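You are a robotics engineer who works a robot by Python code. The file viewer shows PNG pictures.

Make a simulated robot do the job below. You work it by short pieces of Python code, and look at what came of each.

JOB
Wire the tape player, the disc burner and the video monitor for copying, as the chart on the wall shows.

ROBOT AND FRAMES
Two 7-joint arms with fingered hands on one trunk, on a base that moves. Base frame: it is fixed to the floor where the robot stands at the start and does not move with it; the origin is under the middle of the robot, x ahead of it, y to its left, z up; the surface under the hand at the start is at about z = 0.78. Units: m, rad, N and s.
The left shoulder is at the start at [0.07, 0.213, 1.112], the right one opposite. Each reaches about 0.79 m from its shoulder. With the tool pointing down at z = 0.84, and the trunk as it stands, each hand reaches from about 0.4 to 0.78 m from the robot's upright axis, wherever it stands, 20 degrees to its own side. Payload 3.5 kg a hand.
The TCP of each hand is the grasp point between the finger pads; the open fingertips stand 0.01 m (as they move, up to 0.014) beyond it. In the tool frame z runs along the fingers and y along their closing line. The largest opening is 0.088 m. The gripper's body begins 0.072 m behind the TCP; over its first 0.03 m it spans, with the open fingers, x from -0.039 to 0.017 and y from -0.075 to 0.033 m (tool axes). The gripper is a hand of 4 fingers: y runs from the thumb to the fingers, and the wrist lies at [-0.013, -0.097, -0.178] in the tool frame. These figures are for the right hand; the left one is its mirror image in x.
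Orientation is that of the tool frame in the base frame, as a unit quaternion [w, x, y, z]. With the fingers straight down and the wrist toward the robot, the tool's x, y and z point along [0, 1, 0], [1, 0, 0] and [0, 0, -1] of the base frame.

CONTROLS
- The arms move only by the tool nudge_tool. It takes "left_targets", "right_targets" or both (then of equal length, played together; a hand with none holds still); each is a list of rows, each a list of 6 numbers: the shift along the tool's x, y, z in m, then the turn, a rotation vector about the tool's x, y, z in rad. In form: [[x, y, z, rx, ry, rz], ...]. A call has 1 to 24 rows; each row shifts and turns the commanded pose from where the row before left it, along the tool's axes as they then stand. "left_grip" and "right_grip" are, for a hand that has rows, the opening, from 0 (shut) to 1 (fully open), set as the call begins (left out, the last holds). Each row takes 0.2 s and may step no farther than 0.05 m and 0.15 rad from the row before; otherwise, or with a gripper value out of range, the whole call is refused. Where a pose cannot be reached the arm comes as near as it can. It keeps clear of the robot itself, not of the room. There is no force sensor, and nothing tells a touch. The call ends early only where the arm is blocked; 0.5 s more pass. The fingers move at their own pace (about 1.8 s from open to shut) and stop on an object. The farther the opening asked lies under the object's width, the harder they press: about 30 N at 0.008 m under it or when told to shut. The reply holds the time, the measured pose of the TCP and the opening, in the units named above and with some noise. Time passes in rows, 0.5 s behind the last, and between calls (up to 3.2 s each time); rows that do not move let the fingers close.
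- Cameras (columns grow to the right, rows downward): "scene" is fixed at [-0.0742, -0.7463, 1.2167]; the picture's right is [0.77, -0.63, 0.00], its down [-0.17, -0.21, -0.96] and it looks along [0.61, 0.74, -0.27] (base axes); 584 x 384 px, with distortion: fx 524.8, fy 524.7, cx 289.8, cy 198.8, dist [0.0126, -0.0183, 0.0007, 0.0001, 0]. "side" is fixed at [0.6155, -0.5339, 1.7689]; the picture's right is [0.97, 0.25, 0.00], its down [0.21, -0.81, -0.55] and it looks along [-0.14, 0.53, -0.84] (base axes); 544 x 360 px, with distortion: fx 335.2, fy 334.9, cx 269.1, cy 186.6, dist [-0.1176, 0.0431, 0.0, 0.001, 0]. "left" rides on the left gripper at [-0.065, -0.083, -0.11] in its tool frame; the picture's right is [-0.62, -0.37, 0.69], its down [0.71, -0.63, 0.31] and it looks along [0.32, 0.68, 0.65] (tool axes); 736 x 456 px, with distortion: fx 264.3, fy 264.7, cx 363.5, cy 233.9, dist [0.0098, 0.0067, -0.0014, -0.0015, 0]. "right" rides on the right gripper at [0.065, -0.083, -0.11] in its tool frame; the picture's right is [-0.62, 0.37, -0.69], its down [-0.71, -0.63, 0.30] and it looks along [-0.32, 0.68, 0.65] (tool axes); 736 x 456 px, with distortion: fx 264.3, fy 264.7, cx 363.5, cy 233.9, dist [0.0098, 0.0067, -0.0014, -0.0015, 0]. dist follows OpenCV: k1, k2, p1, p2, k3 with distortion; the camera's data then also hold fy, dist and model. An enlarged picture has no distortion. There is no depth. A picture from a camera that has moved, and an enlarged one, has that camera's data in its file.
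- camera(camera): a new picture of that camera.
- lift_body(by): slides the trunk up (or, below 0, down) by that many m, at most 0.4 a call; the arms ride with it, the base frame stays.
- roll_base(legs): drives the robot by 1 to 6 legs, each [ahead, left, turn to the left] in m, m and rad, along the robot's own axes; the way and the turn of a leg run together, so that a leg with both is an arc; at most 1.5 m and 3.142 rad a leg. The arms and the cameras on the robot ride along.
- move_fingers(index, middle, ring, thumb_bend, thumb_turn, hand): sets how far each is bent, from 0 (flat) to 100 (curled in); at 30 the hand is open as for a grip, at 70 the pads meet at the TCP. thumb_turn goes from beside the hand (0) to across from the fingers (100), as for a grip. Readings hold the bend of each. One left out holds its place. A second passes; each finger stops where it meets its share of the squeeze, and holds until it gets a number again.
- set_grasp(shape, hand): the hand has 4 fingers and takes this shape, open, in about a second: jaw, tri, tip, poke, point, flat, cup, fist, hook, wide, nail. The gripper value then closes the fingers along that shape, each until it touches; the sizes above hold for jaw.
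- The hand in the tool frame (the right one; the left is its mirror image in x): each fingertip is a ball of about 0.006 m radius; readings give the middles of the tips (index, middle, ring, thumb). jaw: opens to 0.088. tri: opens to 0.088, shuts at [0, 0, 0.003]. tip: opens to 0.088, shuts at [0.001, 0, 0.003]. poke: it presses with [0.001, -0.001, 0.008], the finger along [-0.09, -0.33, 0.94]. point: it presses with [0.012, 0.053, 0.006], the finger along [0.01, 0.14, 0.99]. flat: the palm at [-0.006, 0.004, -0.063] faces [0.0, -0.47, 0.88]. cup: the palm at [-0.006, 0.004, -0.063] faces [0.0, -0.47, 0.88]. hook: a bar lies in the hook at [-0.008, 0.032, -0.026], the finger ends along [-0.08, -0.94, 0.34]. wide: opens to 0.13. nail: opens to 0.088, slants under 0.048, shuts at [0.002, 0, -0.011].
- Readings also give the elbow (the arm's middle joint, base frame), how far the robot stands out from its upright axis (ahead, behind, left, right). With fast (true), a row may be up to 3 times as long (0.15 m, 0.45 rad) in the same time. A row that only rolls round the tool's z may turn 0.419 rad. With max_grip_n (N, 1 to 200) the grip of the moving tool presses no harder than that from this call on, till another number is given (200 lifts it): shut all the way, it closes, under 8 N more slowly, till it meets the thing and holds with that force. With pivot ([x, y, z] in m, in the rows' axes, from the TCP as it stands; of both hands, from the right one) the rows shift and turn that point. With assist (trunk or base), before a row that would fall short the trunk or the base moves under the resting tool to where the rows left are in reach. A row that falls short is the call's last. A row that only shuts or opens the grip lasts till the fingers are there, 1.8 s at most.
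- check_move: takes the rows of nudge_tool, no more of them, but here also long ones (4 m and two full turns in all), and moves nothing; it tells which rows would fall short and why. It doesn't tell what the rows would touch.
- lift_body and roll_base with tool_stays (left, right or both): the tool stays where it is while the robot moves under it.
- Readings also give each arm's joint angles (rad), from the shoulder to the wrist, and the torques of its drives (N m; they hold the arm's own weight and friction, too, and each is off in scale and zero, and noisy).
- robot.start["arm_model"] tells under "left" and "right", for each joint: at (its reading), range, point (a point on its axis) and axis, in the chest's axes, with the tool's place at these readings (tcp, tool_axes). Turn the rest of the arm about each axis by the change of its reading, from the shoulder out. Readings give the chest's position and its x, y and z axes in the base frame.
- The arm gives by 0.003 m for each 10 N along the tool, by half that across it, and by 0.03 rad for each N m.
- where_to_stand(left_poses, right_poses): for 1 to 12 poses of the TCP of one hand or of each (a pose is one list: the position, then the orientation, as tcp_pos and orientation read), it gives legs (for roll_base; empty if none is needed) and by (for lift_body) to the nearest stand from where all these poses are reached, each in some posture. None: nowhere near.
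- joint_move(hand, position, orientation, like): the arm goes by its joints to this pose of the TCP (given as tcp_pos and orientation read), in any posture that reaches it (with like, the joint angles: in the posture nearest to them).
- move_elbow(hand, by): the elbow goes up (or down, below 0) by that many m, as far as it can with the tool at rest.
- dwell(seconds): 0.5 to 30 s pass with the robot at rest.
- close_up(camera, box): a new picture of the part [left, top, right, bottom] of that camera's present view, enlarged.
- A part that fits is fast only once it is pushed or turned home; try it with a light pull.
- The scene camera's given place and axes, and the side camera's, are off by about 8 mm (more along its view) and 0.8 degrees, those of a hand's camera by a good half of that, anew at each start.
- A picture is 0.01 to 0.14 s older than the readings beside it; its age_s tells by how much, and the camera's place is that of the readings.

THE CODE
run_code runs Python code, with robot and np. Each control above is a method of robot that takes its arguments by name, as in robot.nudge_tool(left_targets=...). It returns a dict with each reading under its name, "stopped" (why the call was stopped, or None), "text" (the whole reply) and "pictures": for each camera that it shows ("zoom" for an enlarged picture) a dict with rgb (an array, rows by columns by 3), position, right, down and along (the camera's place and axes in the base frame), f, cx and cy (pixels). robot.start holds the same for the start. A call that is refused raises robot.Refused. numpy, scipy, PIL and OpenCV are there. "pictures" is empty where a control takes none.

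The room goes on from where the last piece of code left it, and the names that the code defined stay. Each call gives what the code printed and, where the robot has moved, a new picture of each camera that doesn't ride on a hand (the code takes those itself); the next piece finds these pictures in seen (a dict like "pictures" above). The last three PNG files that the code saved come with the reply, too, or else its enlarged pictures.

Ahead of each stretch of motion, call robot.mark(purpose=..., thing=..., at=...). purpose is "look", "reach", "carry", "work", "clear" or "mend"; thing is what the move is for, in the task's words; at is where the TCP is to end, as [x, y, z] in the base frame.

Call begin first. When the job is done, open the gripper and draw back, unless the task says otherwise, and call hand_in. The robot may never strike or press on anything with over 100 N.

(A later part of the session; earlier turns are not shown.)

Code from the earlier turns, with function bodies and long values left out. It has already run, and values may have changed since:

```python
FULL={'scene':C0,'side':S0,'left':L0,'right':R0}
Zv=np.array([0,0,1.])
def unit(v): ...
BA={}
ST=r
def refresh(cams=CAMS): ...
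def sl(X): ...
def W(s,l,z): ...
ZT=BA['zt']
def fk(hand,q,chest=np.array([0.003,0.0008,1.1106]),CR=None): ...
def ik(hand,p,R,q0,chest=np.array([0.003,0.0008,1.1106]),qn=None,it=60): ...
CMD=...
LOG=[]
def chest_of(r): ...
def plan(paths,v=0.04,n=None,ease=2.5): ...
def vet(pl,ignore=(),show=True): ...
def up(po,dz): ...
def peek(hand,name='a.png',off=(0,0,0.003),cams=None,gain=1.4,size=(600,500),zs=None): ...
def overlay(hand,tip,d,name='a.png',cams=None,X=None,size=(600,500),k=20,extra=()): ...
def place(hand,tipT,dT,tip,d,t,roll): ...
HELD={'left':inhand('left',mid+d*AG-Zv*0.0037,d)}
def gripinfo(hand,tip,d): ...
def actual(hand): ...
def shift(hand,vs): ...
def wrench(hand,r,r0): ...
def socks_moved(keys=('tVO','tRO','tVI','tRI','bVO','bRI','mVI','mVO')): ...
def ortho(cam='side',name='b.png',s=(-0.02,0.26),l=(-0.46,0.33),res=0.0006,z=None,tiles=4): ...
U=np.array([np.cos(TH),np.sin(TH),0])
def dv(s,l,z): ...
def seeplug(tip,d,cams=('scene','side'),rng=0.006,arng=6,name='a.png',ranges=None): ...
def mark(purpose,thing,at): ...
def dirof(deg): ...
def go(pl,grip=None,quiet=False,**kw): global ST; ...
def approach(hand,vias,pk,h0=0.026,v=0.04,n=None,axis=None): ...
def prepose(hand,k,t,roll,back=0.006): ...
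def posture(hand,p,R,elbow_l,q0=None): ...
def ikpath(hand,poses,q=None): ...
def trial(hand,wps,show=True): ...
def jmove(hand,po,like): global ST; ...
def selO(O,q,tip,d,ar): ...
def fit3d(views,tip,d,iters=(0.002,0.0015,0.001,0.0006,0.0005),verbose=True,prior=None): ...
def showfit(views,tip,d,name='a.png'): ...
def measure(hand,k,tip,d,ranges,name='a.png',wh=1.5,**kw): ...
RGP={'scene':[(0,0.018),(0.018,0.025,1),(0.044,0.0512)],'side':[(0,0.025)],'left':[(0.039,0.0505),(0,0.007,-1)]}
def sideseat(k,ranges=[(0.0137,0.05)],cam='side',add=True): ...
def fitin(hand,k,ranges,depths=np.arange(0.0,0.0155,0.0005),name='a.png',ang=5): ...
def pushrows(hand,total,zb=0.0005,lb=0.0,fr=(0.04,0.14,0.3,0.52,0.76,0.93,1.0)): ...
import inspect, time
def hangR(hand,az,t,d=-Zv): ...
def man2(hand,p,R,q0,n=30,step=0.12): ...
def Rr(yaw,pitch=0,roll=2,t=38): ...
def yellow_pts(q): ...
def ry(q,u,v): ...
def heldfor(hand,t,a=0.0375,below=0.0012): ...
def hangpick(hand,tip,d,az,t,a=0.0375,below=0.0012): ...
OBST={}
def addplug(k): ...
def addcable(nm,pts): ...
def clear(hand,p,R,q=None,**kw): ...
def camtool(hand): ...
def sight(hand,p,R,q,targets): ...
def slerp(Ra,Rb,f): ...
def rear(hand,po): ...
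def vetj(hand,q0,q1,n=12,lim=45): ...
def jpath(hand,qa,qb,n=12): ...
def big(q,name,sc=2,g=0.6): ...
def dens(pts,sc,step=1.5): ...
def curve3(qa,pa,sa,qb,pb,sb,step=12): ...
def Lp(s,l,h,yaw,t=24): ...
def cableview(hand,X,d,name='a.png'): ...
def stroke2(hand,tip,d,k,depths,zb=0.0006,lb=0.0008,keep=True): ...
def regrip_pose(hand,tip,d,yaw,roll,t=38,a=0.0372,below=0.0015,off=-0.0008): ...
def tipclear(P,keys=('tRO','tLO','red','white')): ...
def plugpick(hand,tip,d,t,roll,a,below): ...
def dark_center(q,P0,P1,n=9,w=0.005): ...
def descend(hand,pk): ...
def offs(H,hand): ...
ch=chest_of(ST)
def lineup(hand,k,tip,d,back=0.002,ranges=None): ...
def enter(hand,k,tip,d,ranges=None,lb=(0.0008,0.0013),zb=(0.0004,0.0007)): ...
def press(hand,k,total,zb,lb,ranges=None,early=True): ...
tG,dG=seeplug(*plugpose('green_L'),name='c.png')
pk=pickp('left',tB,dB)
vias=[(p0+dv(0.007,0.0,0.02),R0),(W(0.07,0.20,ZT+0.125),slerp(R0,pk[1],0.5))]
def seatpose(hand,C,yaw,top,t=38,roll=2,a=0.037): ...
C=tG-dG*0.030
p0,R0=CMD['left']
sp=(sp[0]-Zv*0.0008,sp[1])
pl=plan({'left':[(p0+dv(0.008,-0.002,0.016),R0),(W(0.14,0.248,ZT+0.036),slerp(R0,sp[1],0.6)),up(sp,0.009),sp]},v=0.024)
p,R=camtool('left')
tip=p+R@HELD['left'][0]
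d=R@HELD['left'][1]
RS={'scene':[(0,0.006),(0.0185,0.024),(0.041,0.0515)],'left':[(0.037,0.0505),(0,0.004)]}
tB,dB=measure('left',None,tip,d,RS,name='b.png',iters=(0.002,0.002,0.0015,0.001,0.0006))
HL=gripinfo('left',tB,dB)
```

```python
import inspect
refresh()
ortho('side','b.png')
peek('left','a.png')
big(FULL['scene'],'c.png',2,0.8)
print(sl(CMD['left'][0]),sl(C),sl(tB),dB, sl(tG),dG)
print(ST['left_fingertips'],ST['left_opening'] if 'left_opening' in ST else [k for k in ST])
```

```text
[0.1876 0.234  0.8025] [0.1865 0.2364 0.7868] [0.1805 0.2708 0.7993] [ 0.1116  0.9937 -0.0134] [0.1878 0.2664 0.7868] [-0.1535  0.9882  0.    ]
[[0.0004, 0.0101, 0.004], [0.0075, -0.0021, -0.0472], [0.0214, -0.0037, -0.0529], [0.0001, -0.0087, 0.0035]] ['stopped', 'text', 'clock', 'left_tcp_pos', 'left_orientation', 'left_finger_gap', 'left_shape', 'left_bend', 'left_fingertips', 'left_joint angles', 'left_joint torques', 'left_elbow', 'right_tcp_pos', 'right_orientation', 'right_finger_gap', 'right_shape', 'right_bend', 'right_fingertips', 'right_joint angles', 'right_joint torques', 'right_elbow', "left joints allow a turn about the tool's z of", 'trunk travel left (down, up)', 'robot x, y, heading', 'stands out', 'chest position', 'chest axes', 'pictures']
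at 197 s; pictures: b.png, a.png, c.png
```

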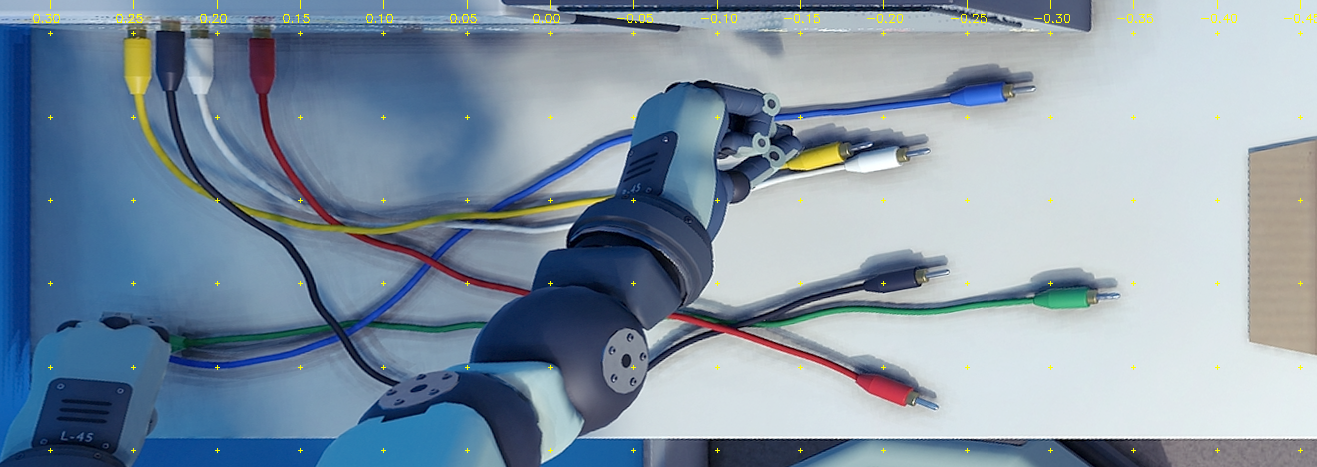

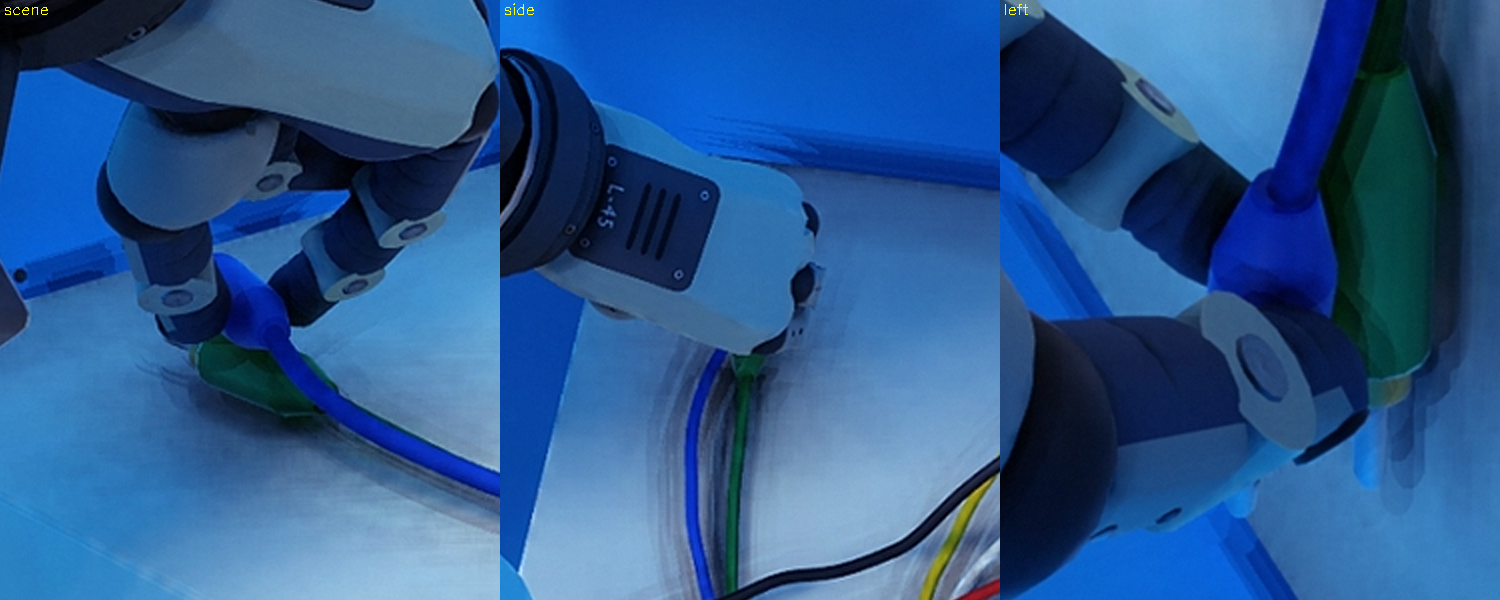

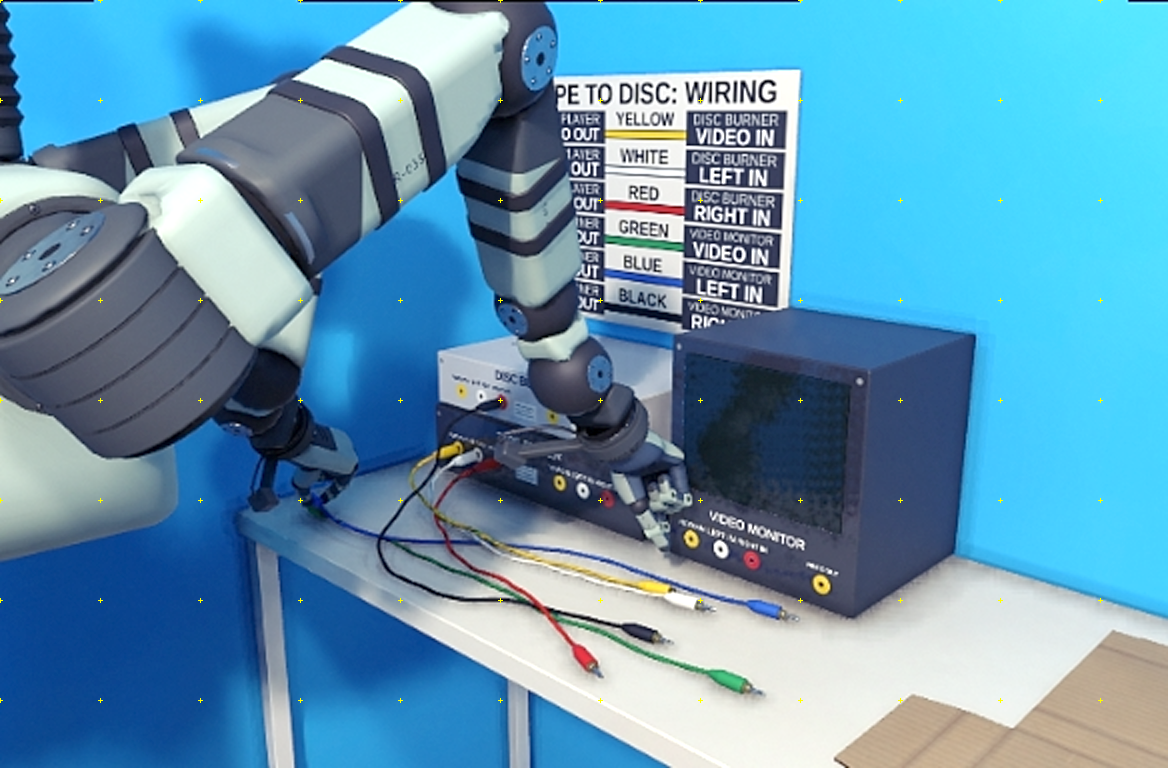

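```python
print(ST['left_bend'],ST['left_finger_gap'])
tB,dB=measure('left',None,tB,dB,RS,'a.png'); H=gripinfo('left',tB,dB); print(offs(H,'left'))
r_free=ST
pl=shift('left',[dv(-0.0012,0,-0.0004),dv(-0.002,0,-0.0015),dv(-0.002,0,-0.003),dv(-0.002,0,-0.0042),dv(-0.002,0,-0.0046)])
mark('work','blue cable plug',pl['left'][-1][0])
go(pl,grip={'left':0.0},max_grip_n=3.5)
print(wrench('left',ST,r_free),ST['left_fingertips'])
refresh()
tB2,dB2=measure('left',None,tB+dv(-0.002,0,-0.0012),dB,RS,'b.png'); H=gripinfo('left',tB2,dB2); print(offs(H,'left'))
peek('left','c.png')
```

```text
[64.0, 99.0, 100.0, 69.0, 100.0] 0.0032
state fix left ['bVO', 'bLO'] [-0.3 -0.3  0.3  0.1 -0.6 -0.2] res [ 0.1  0.6 -0.1 -0.6]
fit [('scene', 123, 208, 0.22), ('left', 113, 126, 0.07)] sd [0.08 0.1  0.06 0.04 0.04]
in hand [26.531  -1.1674 26.2788] [ 0.7768 -0.0045  0.6297]
   index a 34.4 up 0.9 lat -11.1 r 11.1
   thumb a 34.8 up 1.1 lat 7.7 r 7.8
3.707160353594873
left slz [0.1845 0.234  0.7996] dev mm [-1.1  0.1  1.7] rot [ 0.004 -0.004  0.001] gap 0.005 idx [-0.0009  0.01    0.0038] th [ 0.0009 -0.0097  0.0021] 
   q [1.977, -0.171, 0.297, 2.368, 1.187, 0.71, 0.539] elbow [0.242 0.116 1.197] tq [10.41, 0.16, -0.34, 2.09, 0.14, 0.1, 0.13]
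clock 198.7 chest [0.0034, 0.0008, 1.1118] stopped None
[0.6 0.7 2.1] [[-0.0009, 0.01, 0.0038], [0.0072, -0.0019, -0.0462], [0.0214, -0.0037, -0.0529], [0.0009, -0.0097, 0.0021]]
state fix left ['bVO', 'bLO'] [-0.3  0.9  0.4 -0.1 -0.8  1.5] res [ 0.1  0.1 -0.2  0.1]
fit [('scene', 121, 214, 0.15), ('left', 99, 128, 0.07)] sd [0.08 0.12 0.08 0.04 0.05]
in hand [30.3955  0.4782 25.0806] [0.7951 0.0189 0.6062]
   index a 37.6 up -2.1 lat -10.2 r 10.4
   thumb a 37.6 up 0.4 lat 9.5 r 9.5
1.5144652811244428
at 199 s; pictures: scene, side, a.png, b.png, c.png
```

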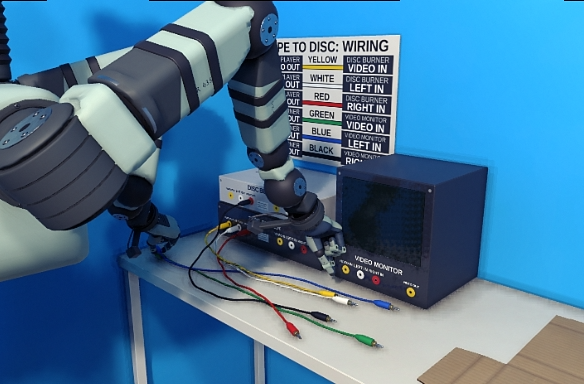

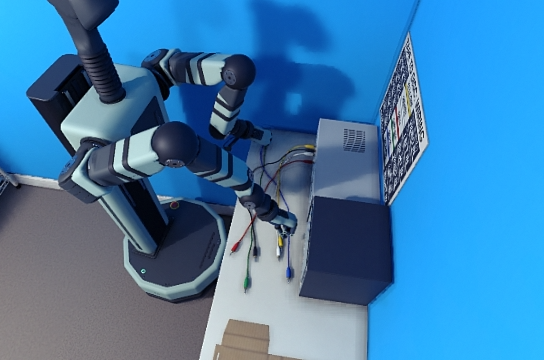

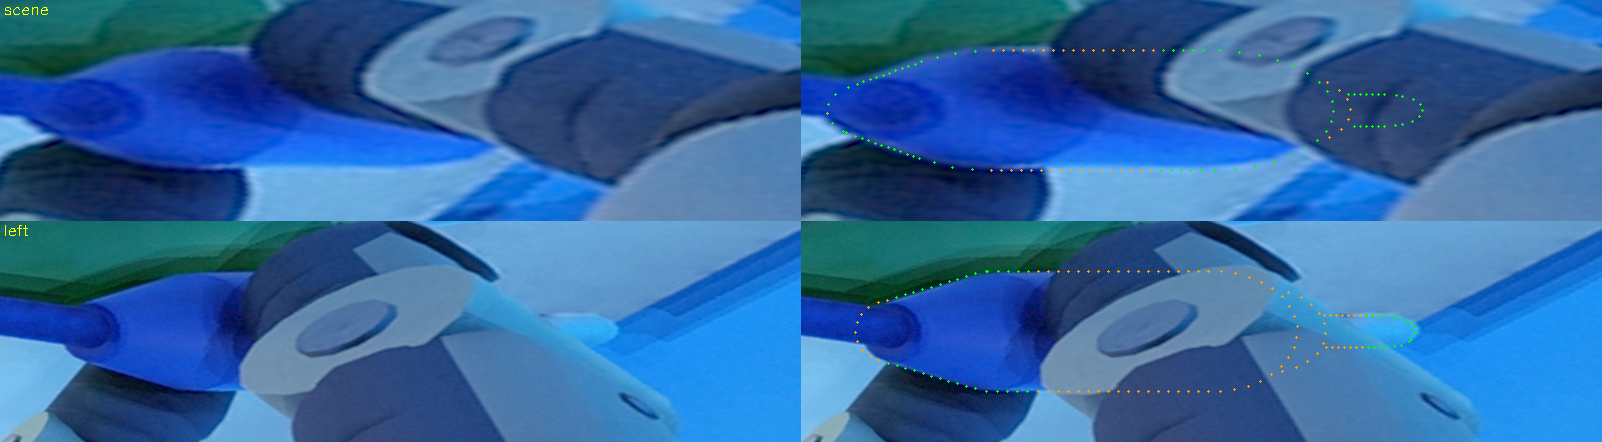

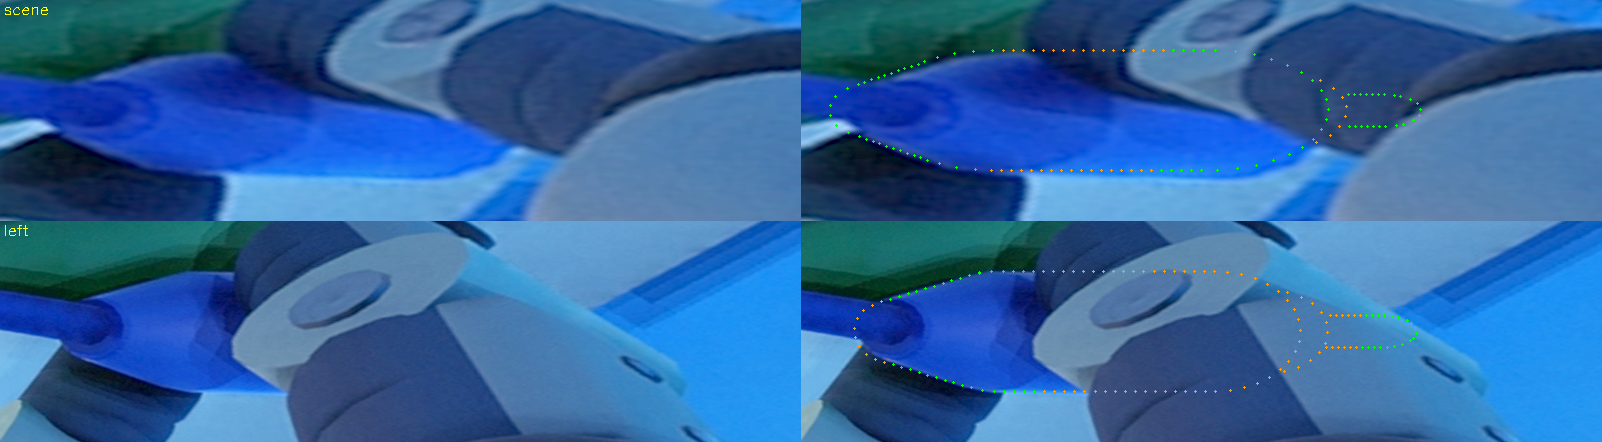

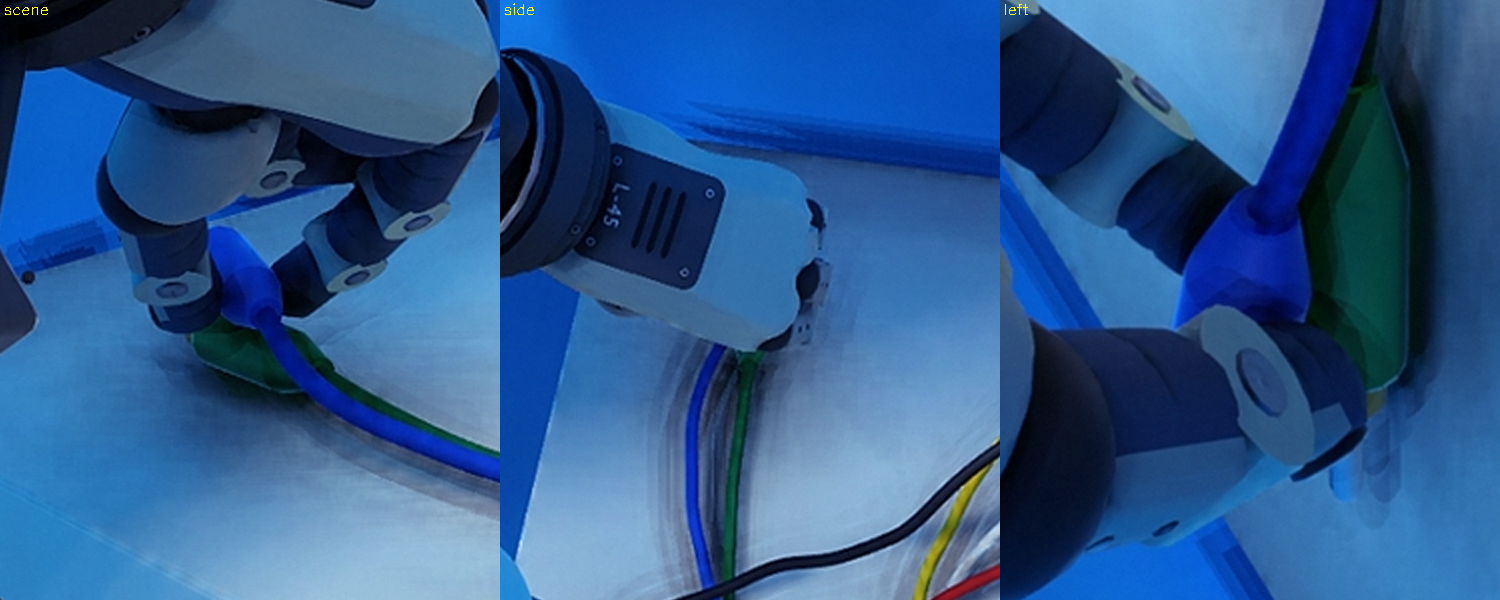

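```python
RS2={'scene':[(0.0185,0.041,-1),(0.041,0.0515)],'left':[(0.037,0.0505)]}
for sgn in (1,-1):
    RS2['scene'][0]=(0.0185,0.041,sgn)
    t_,d_=measure('left',None,tB2,dB2,RS2,'a.png' if sgn==1 else 'b.png'); H=gripinfo('left',t_,d_); print(offs(H,'left'))
```

```text
state fix left ['bVO', 'bLO'] [-0.3  0.9  0.4 -0.1 -0.8  1.5] res [ 0.1  0.1 -0.2  0.1]
fit [('scene', 155, 164, 0.09), ('left', 80, 80, 0.07)] sd [0.11 0.11 0.12 0.09 0.08]
in hand [30.9287  2.0603 24.2626] [0.808  0.0543 0.5866]
   index a 37.3 up -2.1 lat -10.0 r 10.2
   thumb a 37.9 up 0.3 lat 9.7 r 9.7
1.4617903552146885
state fix left ['bVO', 'bLO'] [-0.3  0.9  0.4 -0.1 -0.8  1.5] res [ 0.1  0.1 -0.2  0.1]
fit [('scene', 106, 165, 0.15), ('left', 80, 80, 0.05)] sd [0.16 0.11 0.16 0.12 0.11]
in hand [30.5968  1.4566 24.7885] [0.8006 0.0395 0.5978]
   index a 37.4 up -2.0 lat -10.0 r 10.2
   thumb a 37.8 up 0.4 lat 9.7 r 9.7
1.5548172683059642
at 199 s; pictures: a.png, b.png
```

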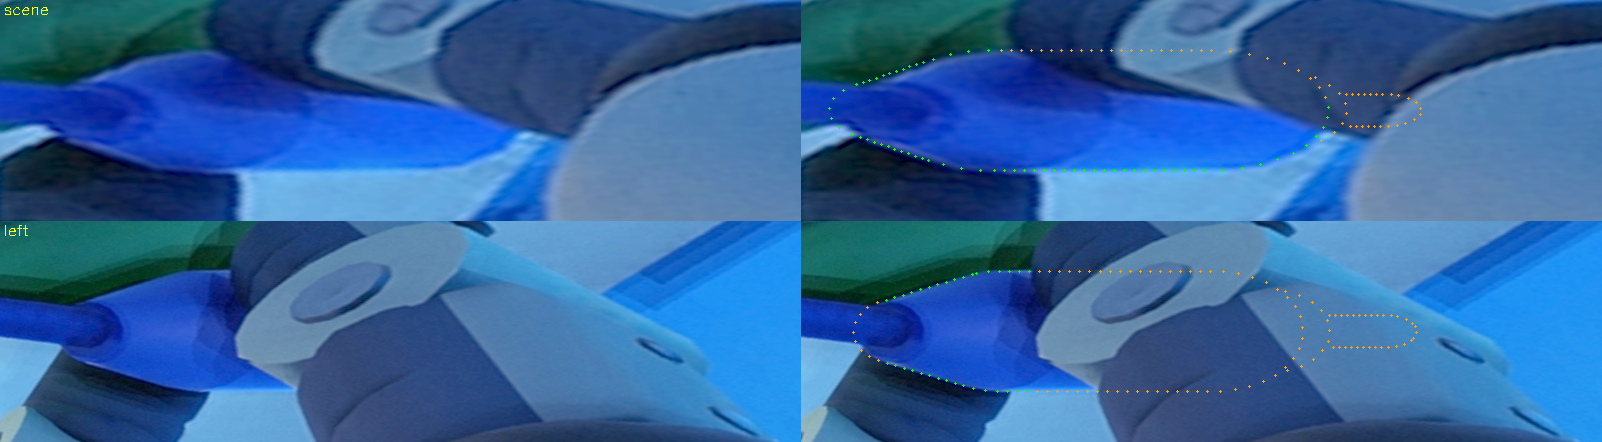

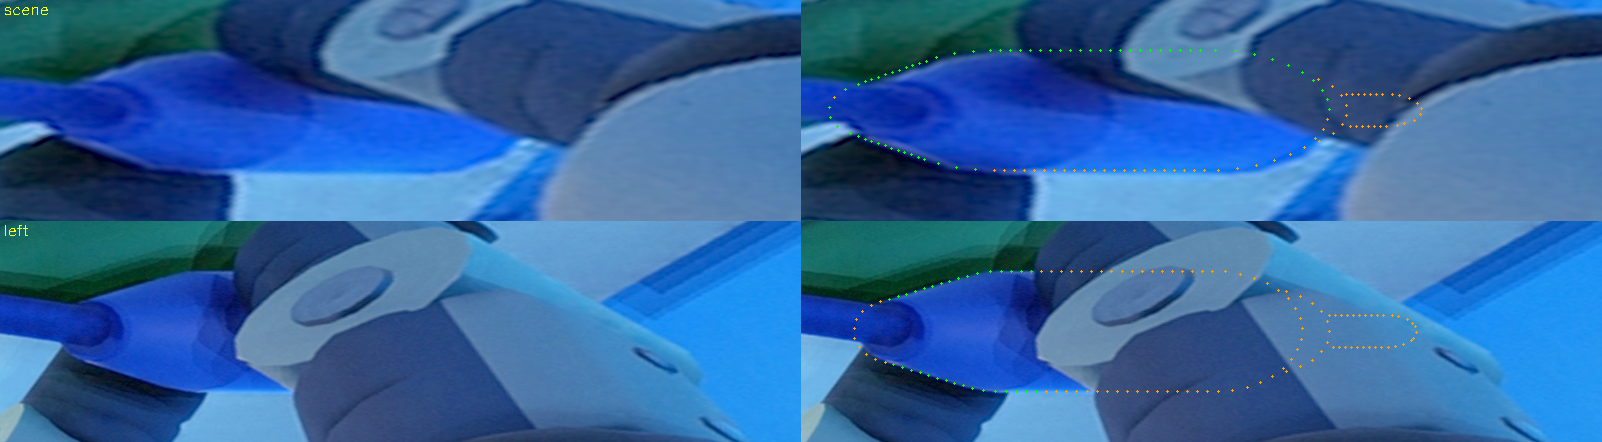

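```python
print({k:(sl(v[0][0]).round(3).tolist(),sl(v[0][-1]).round(3).tolist(),len(v[0])) for k,v in OBST.items()})
HELD['left']=(np.array([0.0306,0.0,0.0243]),unit(np.array([0.805,0.0,0.593])))
q0=np.array(ST['left_joint angles'])
for t in (34,38):
  for roll in (10,14,18,22):
    po=prepose('left','bLO',t,roll,0.007); po2=(po[0]+U*0.026,po[1])
    q=posture('left',*po,0.18,q0=np.array(LOG[-1][1]['left_joint angles']))
    print(t,roll,q.round(2),{k:c for k,c in clear('left',*po2,ik('left',*po2,q,chest_of(ST))[0],chest=chest_of(ST)).items() if c[0]<30})
```

```text
{'tLO': ([0.006, 0.18, 0.821], [0.036, 0.18, 0.821], 16), 'tRO': ([0.006, 0.144, 0.821], [0.036, 0.144, 0.821], 16), 'red': ([0.038, 0.144, 0.821], [0.155, 0.002, 0.787], 70), 'white': ([0.038, 0.18, 0.821], [0.11, 0.001, 0.785], 75), 'tVO': ([0.006, 0.216, 0.821], [0.036, 0.216, 0.821], 16), 'yellow': ([0.038, 0.216, 0.821], [0.07, -0.139, 0.826], 134), 'bRO': ([0.006, 0.134, 0.895], [0.036, 0.134, 0.895], 16), 'black': ([0.038, 0.134, 0.895], [0.209, 0.091, 0.784], 75)}
34 10 [ 2.3  -0.04 -0.49  1.91 -0.94  0.11 -1.78] {'tape': (21, 0), 'burner': (8, 9), 'wallL': (1, 22), 'bRO': (1, 2), 'black': (4, 3)}
34 14 [ 2.34 -0.04 -0.43  1.93 -0.82  0.1  -1.78] {'tape': (21, 0), 'burner': (8, 9), 'wallL': (17, 22), 'bRO': (0, 2), 'black': (2, 3)}
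34 18 [ 2.38 -0.03 -0.35  1.95 -0.67  0.08 -1.8 ] {'tape': (20, 0), 'burner': (8, 9), 'bRO': (-2, 3), 'black': (-1, 3)}
34 22 [ 2.42 -0.02 -0.26  1.96 -0.53  0.06 -1.81] {'tape': (19, 0), 'burner': (8, 9), 'bRO': (-4, 3), 'black': (-3, 3)}
38 10 [ 2.3  -0.04 -0.49  1.91 -0.94  0.11 -1.78] {'tape': (21, 0), 'burner': (8, 9), 'wallL': (1, 22), 'bRO': (1, 2), 'black': (4, 3)}
38 14 [ 2.34 -0.04 -0.43  1.93 -0.82  0.1  -1.78] {'tape': (21, 0), 'burner': (8, 9), 'wallL': (17, 22), 'bRO': (0, 2), 'black': (2, 3)}
38 18 [ 2.38 -0.03 -0.35  1.95 -0.67  0.08 -1.8 ] {'tape': (20, 0), 'burner': (8, 9), 'bRO': (-2, 3), 'black': (-1, 3)}
38 22 [ 2.42 -0.02 -0.26  1.96 -0.53  0.06 -1.81] {'tape': (19, 0), 'burner': (8, 9), 'bRO': (-4, 3), 'black': (-3, 3)}
at 199 s; pictures: none, as the robot has not moved
```

```python
po=prepose('left','bLO',38,14,0.007)
p0,R0=CMD['left']
for (s,l,h,f) in [(0.115,0.18,0.125,0.25),(0.115,0.17,0.13,0.35),(0.11,0.165,0.14,0.45)]:
    Rm=slerp(R0,po[1],f); mid=(W(s,l,ZT+h),Rm)
    pl=plan({'left':[(p0+dv(-0.006,-0.006,0.03),slerp(R0,po[1],0.03)),mid]},v=0.03)
    print('---',s,l,h,f); vet(pl)
    qm=ikpath('left',pl['left']); print('elbow',sl(fk('left',qm,chest_of(ST))[2][3]))
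    q1=posture('left',*po,0.18,q0=qm); vetj('left',qm,q1)
```

```text
--- 0.115 0.18 0.125 0.25
left 7 rows; ikerr 0.0001 q [ 2.43  0.17  0.46  2.32  0.85  0.55 -0.45] {'table': (17, 0, 0), 'black': (36, 3, 6)} | ['every row is in reach']
elbow [0.2973 0.2186 1.3167]
q1 [ 2.35 -0.03 -0.42  1.93 -0.8   0.09 -1.79] {'tape': (42, 0, 0.92), 'burner': (34, 9, 1.0), 'wallL': (17, 22, 1.0), 'tLO': (35, 0, 0.67), 'tRO': (36, 0, 0.75), 'red': (31, 0, 0.67), 'white': (22, 0, 0.58), 'yellow': (27, 0, 0.5), 'bRO': (6, 9, 0.83), 'black': (-4, 3, 0.92)}
[[ 0.115  0.18   0.906  0.094  0.213  0.906  3.123]
 [ 0.115  0.183  0.876  0.092  0.214  0.874 -0.552]
 [ 0.108  0.182  0.857  0.082  0.211  0.853 -4.05 ]
 [ 0.095  0.181  0.85   0.065  0.205  0.844 -6.425]
 [ 0.078  0.179  0.854  0.044  0.196  0.848 -6.772]
 [ 0.061  0.175  0.87   0.023  0.185  0.866 -4.579]
 [ 0.046  0.17   0.896  0.007  0.17   0.895 -0.   ]]
--- 0.115 0.17 0.13 0.35
left 9 rows; ikerr 0.0000 q [ 2.45  0.25  0.47  2.34  0.77  0.58 -0.67] {'wallL': (17, 23, 8), 'table': (16, 0, 0), 'black': (38, 2, 8)} | ['every row is in reach']
elbow [0.3026 0.2433 1.3189]
q1 [ 2.35 -0.03 -0.41  1.93 -0.8   0.09 -1.79] {'tape': (42, 0, 0.92), 'burner': (34, 9, 1.0), 'wallL': (17, 23, 0.0), 'tLO': (38, 0, 0.67), 'tRO': (37, 0, 0.75), 'red': (32, 0, 0.58), 'white': (29, 0, 0.58), 'yellow': (36, 0, 0.5), 'bRO': (6, 9, 0.83), 'black': (-6, 3, 0.83)}
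[[ 0.115  0.17   0.911  0.09   0.2    0.912  3.255]
 [ 0.114  0.172  0.881  0.087  0.2    0.879 -0.737]
 [ 0.106  0.173  0.863  0.077  0.199  0.859 -3.991]
 [ 0.093  0.174  0.855  0.061  0.195  0.85  -5.877]
 [ 0.076  0.174  0.859  0.041  0.19   0.853 -5.879]
 [ 0.06   0.173  0.873  0.022  0.182  0.869 -3.815]
 [ 0.046  0.17   0.896  0.007  0.17   0.895 -0.   ]]
--- 0.11 0.165 0.14 0.45
left 10 rows; ikerr 0.0000 q [ 2.49  0.38  0.47  2.34  0.67  0.55 -0.95] {'wallL': (-19, 23, 9), 'table': (16, 0, 0), 'black': (39, 0, 9)} | ['every row is in reach']
elbow [0.3126 0.279  1.3189]
q1 [ 2.34 -0.05 -0.43  1.93 -0.82  0.1  -1.78] {'tape': (42, 0, 0.92), 'burner': (34, 9, 1.0), 'wallL': (-19, 23, 0.0), 'tLO': (41, 0, 0.67), 'tRO': (39, 0, 0.67), 'red': (35, 0, 0.58), 'white': (36, 0, 0.58), 'yellow': (43, 1, 0.58), 'bRO': (7, 9, 0.75), 'black': (-6, 3, 0.83)}
[[ 0.11   0.165  0.921  0.081  0.191  0.922  3.21 ]
 [ 0.107  0.165  0.891  0.077  0.19   0.889 -0.955]
 [ 0.1    0.167  0.872  0.068  0.189  0.868 -3.814]
 [ 0.087  0.17   0.863  0.053  0.188  0.858 -5.113]
 [ 0.072  0.172  0.864  0.036  0.186  0.86  -4.753]
 [ 0.057  0.173  0.876  0.019  0.181  0.873 -2.89 ]
 [ 0.046  0.17   0.896  0.007  0.17   0.895 -0.   ]]
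at 199 s; pictures: scene, side
```

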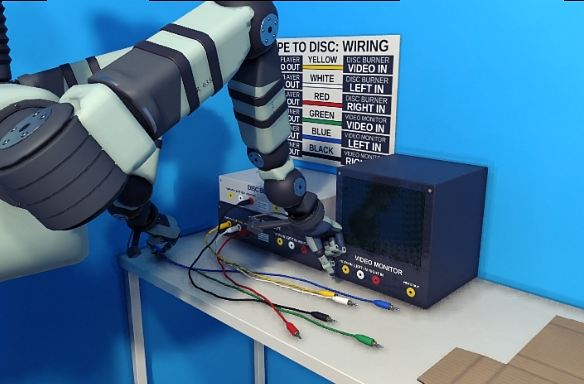

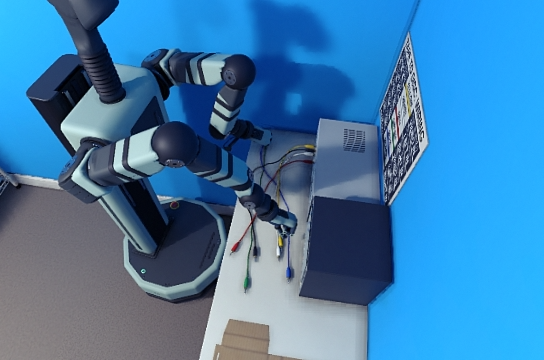

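```python
po=prepose('left','bLO',38,13,0.008); po=(po[0]+dv(0,0.003,0.002),po[1])
for (s,l,h,f) in [(0.115,0.185,0.145,0.22),(0.10,0.185,0.145,0.22),(0.09,0.19,0.145,0.18)]:
    Rm=slerp(R0,po[1],f); mid=(W(s,l,ZT+h),Rm)
    pl=plan({'left':[(p0+dv(-0.006,-0.006,0.03),slerp(R0,po[1],0.03)),mid]},v=0.03)
    print('---',s,l,h,f); vet(pl)
    qm=ikpath('left',pl['left']); print('elbow',sl(fk('left',qm,chest_of(ST))[2][3]))
    q1=posture('left',*po,0.17,q0=qm); vetj('left',qm,q1)
```

```text
--- 0.115 0.185 0.145 0.22
left 8 rows; ikerr 0.0000 q [ 2.49  0.19  0.48  2.33  0.87  0.49 -0.43] {'wallL': (35, 23, 7), 'table': (16, 0, 0)} | ['every row is in reach']
elbow [0.3112 0.2252 1.3297]
q1 [ 2.32 -0.08 -0.5   1.93 -0.92  0.12 -1.76] {'tape': (43, 0, 0.92), 'burner': (35, 9, 0.92), 'wallL': (10, 22, 1.0), 'tLO': (35, 0, 0.67), 'tRO': (40, 0, 0.75), 'red': (36, 0, 0.67), 'white': (25, 0, 0.58), 'yellow': (31, 0, 0.5), 'bRO': (10, 9, 0.83), 'black': (0, 3, 0.83)}
[[ 0.115  0.185  0.926  0.096  0.219  0.926  2.93 ]
 [ 0.115  0.186  0.888  0.093  0.218  0.886 -1.329]
 [ 0.109  0.185  0.864  0.083  0.214  0.86  -5.142]
 [ 0.096  0.184  0.854  0.066  0.209  0.847 -7.498]
 [ 0.078  0.183  0.857  0.044  0.201  0.85  -7.54 ]
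 [ 0.06   0.179  0.872  0.023  0.19   0.867 -4.914]
 [ 0.047  0.173  0.898  0.008  0.173  0.897 -0.   ]]
--- 0.1 0.185 0.145 0.22
left 8 rows; ikerr 0.0000 q [ 2.48  0.2   0.46  2.27  0.84  0.47 -0.5 ] {'wallL': (31, 23, 7), 'table': (16, 0, 0)} | ['every row is in reach']
elbow [0.3078 0.2291 1.3261]
q1 [ 2.32 -0.07 -0.49  1.93 -0.9   0.11 -1.77] {'tape': (42, 0, 0.92), 'burner': (34, 9, 0.92), 'wallL': (10, 22, 1.0), 'tLO': (32, 0, 0.67), 'tRO': (39, 0, 0.67), 'red': (36, 0, 0.58), 'white': (26, 0, 0.58), 'yellow': (36, 0, 0.5), 'bRO': (10, 9, 0.83), 'black': (-1, 3, 0.83)}
[[ 0.1    0.185  0.926  0.081  0.219  0.926  2.93 ]
 [ 0.101  0.185  0.89   0.078  0.217  0.888 -0.994]
 [ 0.095  0.185  0.867  0.069  0.213  0.863 -4.5  ]
 [ 0.085  0.184  0.857  0.055  0.208  0.851 -6.683]
 [ 0.071  0.182  0.86   0.037  0.2    0.854 -6.785]
 [ 0.057  0.179  0.874  0.02   0.189  0.869 -4.471]
 [ 0.047  0.173  0.898  0.008  0.173  0.897 -0.   ]]
--- 0.09 0.19 0.145 0.18
left 8 rows; ikerr 0.0000 q [ 2.46  0.19  0.45  2.22  0.85  0.44 -0.47] {'wallL': (35, 23, 7), 'table': (16, 0, 0)} | ['every row is in reach']
elbow [0.3045 0.225  1.3234]
q1 [ 2.32 -0.07 -0.49  1.93 -0.9   0.11 -1.77] {'tape': (41, 0, 0.92), 'burner': (33, 9, 0.83), 'wallL': (10, 22, 1.0), 'tLO': (30, 0, 0.58), 'tRO': (38, 0, 0.67), 'red': (36, 0, 0.67), 'white': (25, 0, 0.58), 'yellow': (35, 1, 0.58), 'bRO': (10, 9, 0.83), 'black': (0, 5, 0.58)}
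[[ 0.09   0.19   0.926  0.073  0.225  0.926  2.824]
 [ 0.091  0.19   0.891  0.07   0.222  0.889 -0.774]
 [ 0.087  0.189  0.868  0.062  0.218  0.864 -4.164]
 [ 0.079  0.187  0.858  0.049  0.211  0.852 -6.386]
 [ 0.067  0.184  0.86   0.033  0.202  0.854 -6.619]
 [ 0.055  0.18   0.874  0.018  0.19   0.869 -4.44 ]
 [ 0.047  0.173  0.898  0.008  0.173  0.897 -0.   ]]
at 199 s; pictures: scene, side
```

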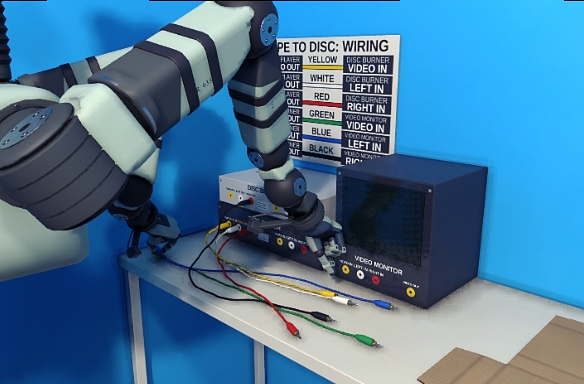

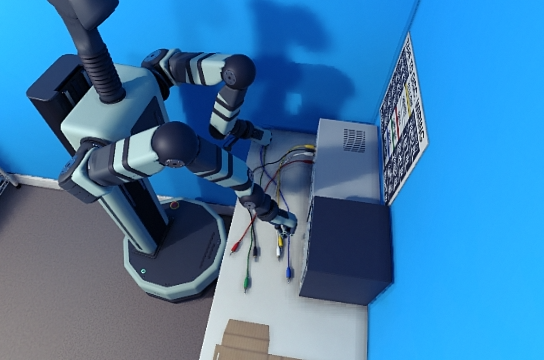

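```python
po=prepose('left','bLO',38,14,0.008); po=(po[0]+dv(0,0.002,0.001),po[1])
mid=(W(0.10,0.185,ZT+0.135),slerp(R0,po[1],0.24))
pl=plan({'left':[(p0+dv(-0.005,-0.005,0.03),slerp(R0,po[1],0.03)),mid]},v=0.028)
pl['left']=[(p0+Zv*0.0005,R0),(p0+Zv*0.002,R0)]+pl['left']
vet(pl)
mark('carry','blue cable plug to disc burner LEFT OUT',po[0])
go(pl,grip={'left':0.0},max_grip_n=13)
refresh(); peek('left','a.png'); ortho('side','b.png')
qm=np.array(ST['left_joint angles']); q1=posture('left',*po,0.175,q0=qm); vetj('left',qm,q1)
```

```text
left 10 rows; ikerr 0.0000 q [ 2.45  0.21  0.45  2.27  0.82  0.51 -0.53] {'wallL': (30, 23, 9), 'table': (10, 0, 0)} | ['every row is in reach']
left slz [0.1003 0.1841 0.9154] dev mm [ 0.3 -0.9 -0.4] rot [ 0.    -0.002  0.002] gap 0.0025 idx [0.0006 0.0096 0.0039] th [-0.0013 -0.0105  0.0029] 
   q [2.457, 0.204, 0.456, 2.283, 0.829, 0.511, -0.508] elbow [0.306 0.226 1.321] tq [11.75, -0.17, 0.75, -1.11, 0.34, 0.55, 0.04]
clock 202.1 chest [0.0042, 0.0003, 1.1125] stopped None
q1 [ 2.34 -0.05 -0.45  1.94 -0.84  0.1  -1.79] {'tape': (42, 0, 0.92), 'burner': (35, 9, 0.92), 'wallL': (15, 22, 1.0), 'tLO': (33, 0, 0.67), 'tRO': (39, 0, 0.67), 'red': (35, 0, 0.67), 'white': (26, 0, 0.58), 'yellow': (35, 0, 0.5), 'bRO': (8, 9, 0.83), 'black': (-2, 3, 0.83)}
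[[ 0.101  0.184  0.918  0.081  0.217  0.919  3.13 ]
 [ 0.102  0.185  0.886  0.079  0.216  0.884 -0.528]
 [ 0.097  0.184  0.865  0.07   0.213  0.861 -3.871]
 [ 0.087  0.183  0.856  0.056  0.207  0.851 -6.041]
 [ 0.073  0.181  0.859  0.038  0.199  0.854 -6.283]
 [ 0.058  0.178  0.873  0.021  0.187  0.869 -4.209]
 [ 0.047  0.172  0.897  0.008  0.172  0.896 -0.   ]]
at 202 s; pictures: scene, side, a.png, b.png
```

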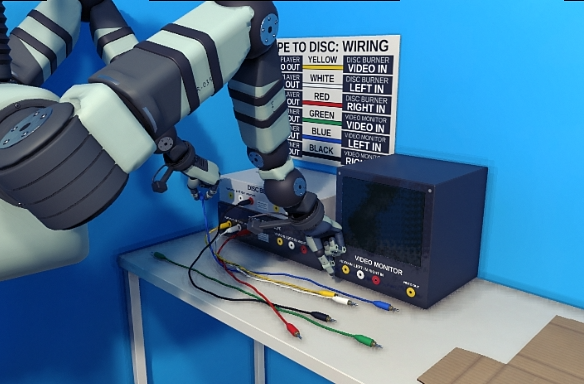

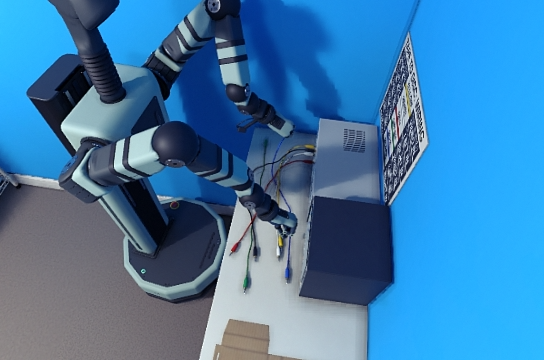

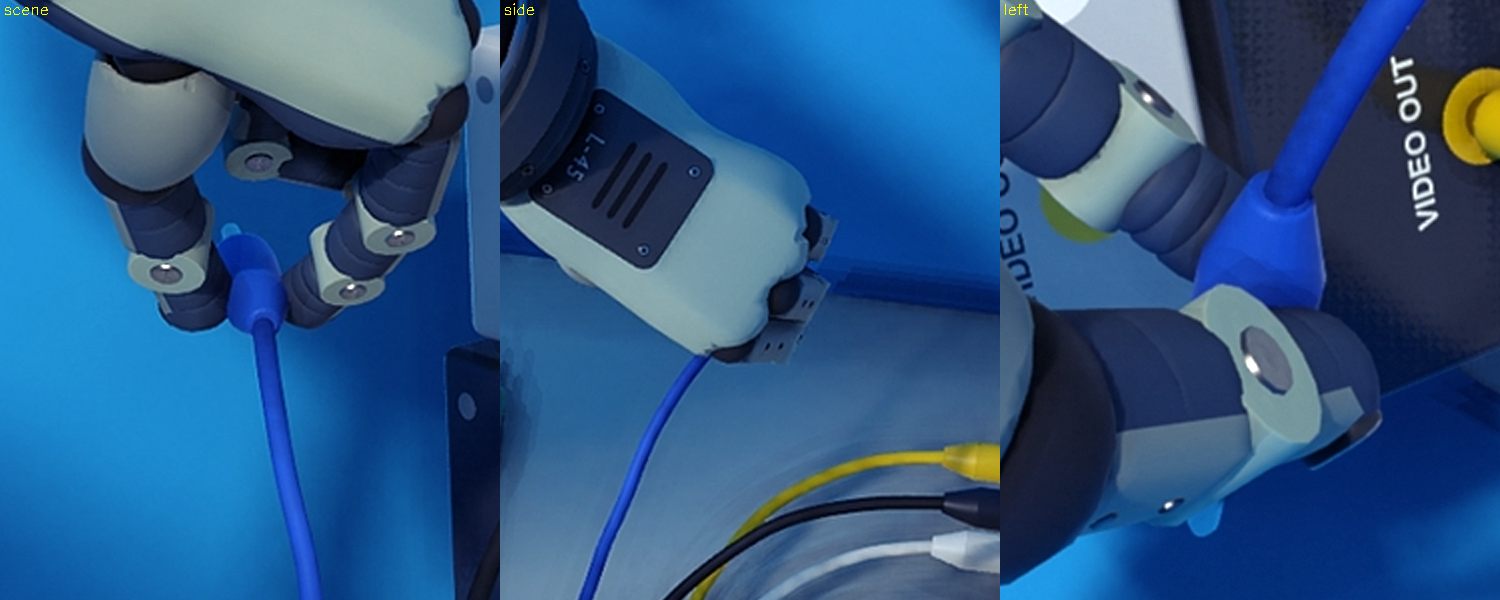

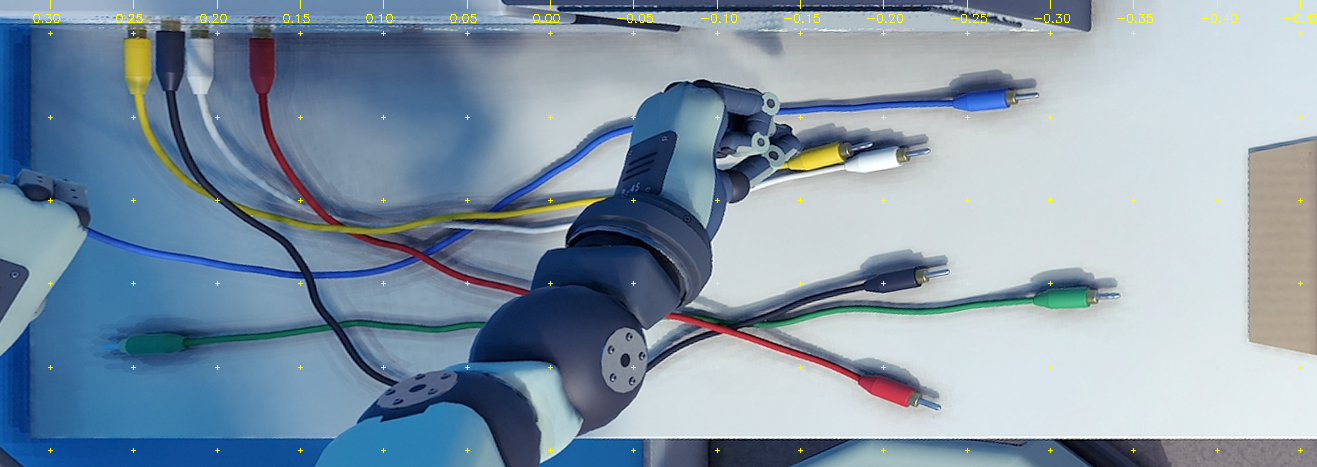

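```python
p,R=camtool('left'); t_,d_=p+R@HELD['left'][0],R@HELD['left'][1]
t_,d_=measure('left',None,t_,d_,{'scene':[(0,0.008),(0.0185,0.041,1),(0.041,0.0515)],'left':[(0.037,0.0505),(0,0.004)]},'b.png',iters=(0.003,0.002,0.0015,0.001,0.0006,0.0005)); H=gripinfo('left',t_,d_); print(offs(H,'left'))
```

```text
state fix left ['bVI', 'bLI', 'tVI', 'tLI'] [-0.  -0.4  0.7  0.1 -0.8 -0.7] res [-0.2 -0.2  0.   0.  -0.   0.4  0.1 -0.2]
fit [('scene', 195, 204, 0.2), ('left', 118, 126, 0.09)] sd [0.06 0.07 0.04 0.03 0.03]
in hand [31.0919 -0.809  24.7517] [ 0.8291 -0.0318  0.5582]
   index a 37.3 up 0.3 lat -9.2 r 9.2
   thumb a 38.7 up 0.0 lat 10.9 r 10.9
3.16449192621995
at 202 s; pictures: b.png
```

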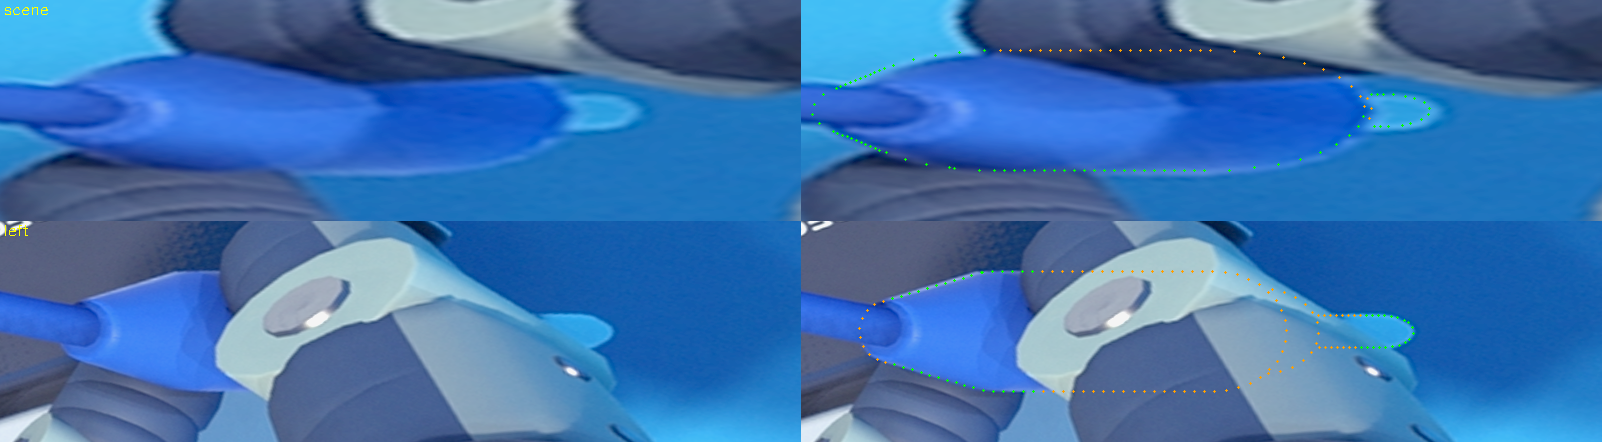

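```python
HELD['left']=(H[0],H[1])
po=prepose('left','bLO',38,14,0.008); po=(po[0]+dv(0,0.002,0.001),po[1])
q1=posture('left',*po,0.175,q0=qm); vetj('left',qm,q1)
jmove('left',po,q1)
refresh()
S=BA['sock']['bLO']
tip,d=measure('left','bLO',S-U*0.008+dv(0,0.002,0.001),U,RGP,'a.png',iters=(0.004,0.003,0.002,0.0015,0.001,0.0006,0.0005)); H=gripinfo('left',tip,d); print(offs(H,'left'))
peek('left','b.png')
```

```text
q1 [ 2.34 -0.05 -0.46  1.9  -0.86  0.02 -1.75] {'tape': (43, 0, 0.92), 'burner': (33, 9, 0.92), 'wallL': (12, 22, 1.0), 'tLO': (33, 0, 0.67), 'tRO': (38, 0, 0.67), 'red': (35, 0, 0.58), 'white': (25, 0, 0.58), 'yellow': (35, 0, 0.5), 'bRO': (8, 9, 0.83), 'black': (-2, 3, 0.83)}
[[ 0.101  0.184  0.918  0.082  0.218  0.919  5.691]
 [ 0.102  0.185  0.885  0.079  0.218  0.883  1.708]
 [ 0.096  0.185  0.865  0.07   0.214  0.86  -2.04 ]
 [ 0.085  0.183  0.856  0.055  0.208  0.85  -4.659]
 [ 0.071  0.181  0.86   0.037  0.2    0.853 -5.352]
 [ 0.057  0.178  0.874  0.019  0.188  0.869 -3.72 ]
 [ 0.048  0.172  0.899  0.008  0.172  0.896 -0.   ]]
left slz [0.0467 0.1722 0.8987] dev mm [-0.8  0.5 -0.3] rot [-0.003  0.     0.002] gap 0.0028 idx [-0.001   0.0102  0.0034] th [ 0.0005 -0.0088  0.0028] 
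   q [2.347, -0.054, -0.463, 1.908, -0.862, 0.024, -1.758] elbow [0.285 0.177 1.3  ] tq [13.79, -1.26, -2.81, -2.19, -0.63, 0.27, 0.05]
clock 205.3 chest [0.0045, 0.0004, 1.1129] stopped None
state fix left ['bVO', 'tLI', 'tRI', 'mVI'] [-0.1 -0.5 -0.3  1.1  0.5 -0.8] res [-0.1 -0.1 -0.  -0.   0.   0.1  0.2 -0.1]
fit [('scene', 225, 227, 0.14), ('side', 205, 210, 0.22), ('left', 101, 105, 0.1)] sd [0.03 0.05 0.04 0.05 0.04]
tip vs bLO (s,l,z) mm [9.52 3.17 3.37] yaw/pitch deg [1.3 4.6]
in hand [31.5575 -2.2661 22.1921] [ 0.8675 -0.0718  0.4922]
   index a 38.4 up 0.3 lat -9.7 r 9.7
   thumb a 36.0 up 1.5 lat 9.1 r 9.3
3.720033938831
at 207 s; pictures: scene, side, a.png, b.png
```

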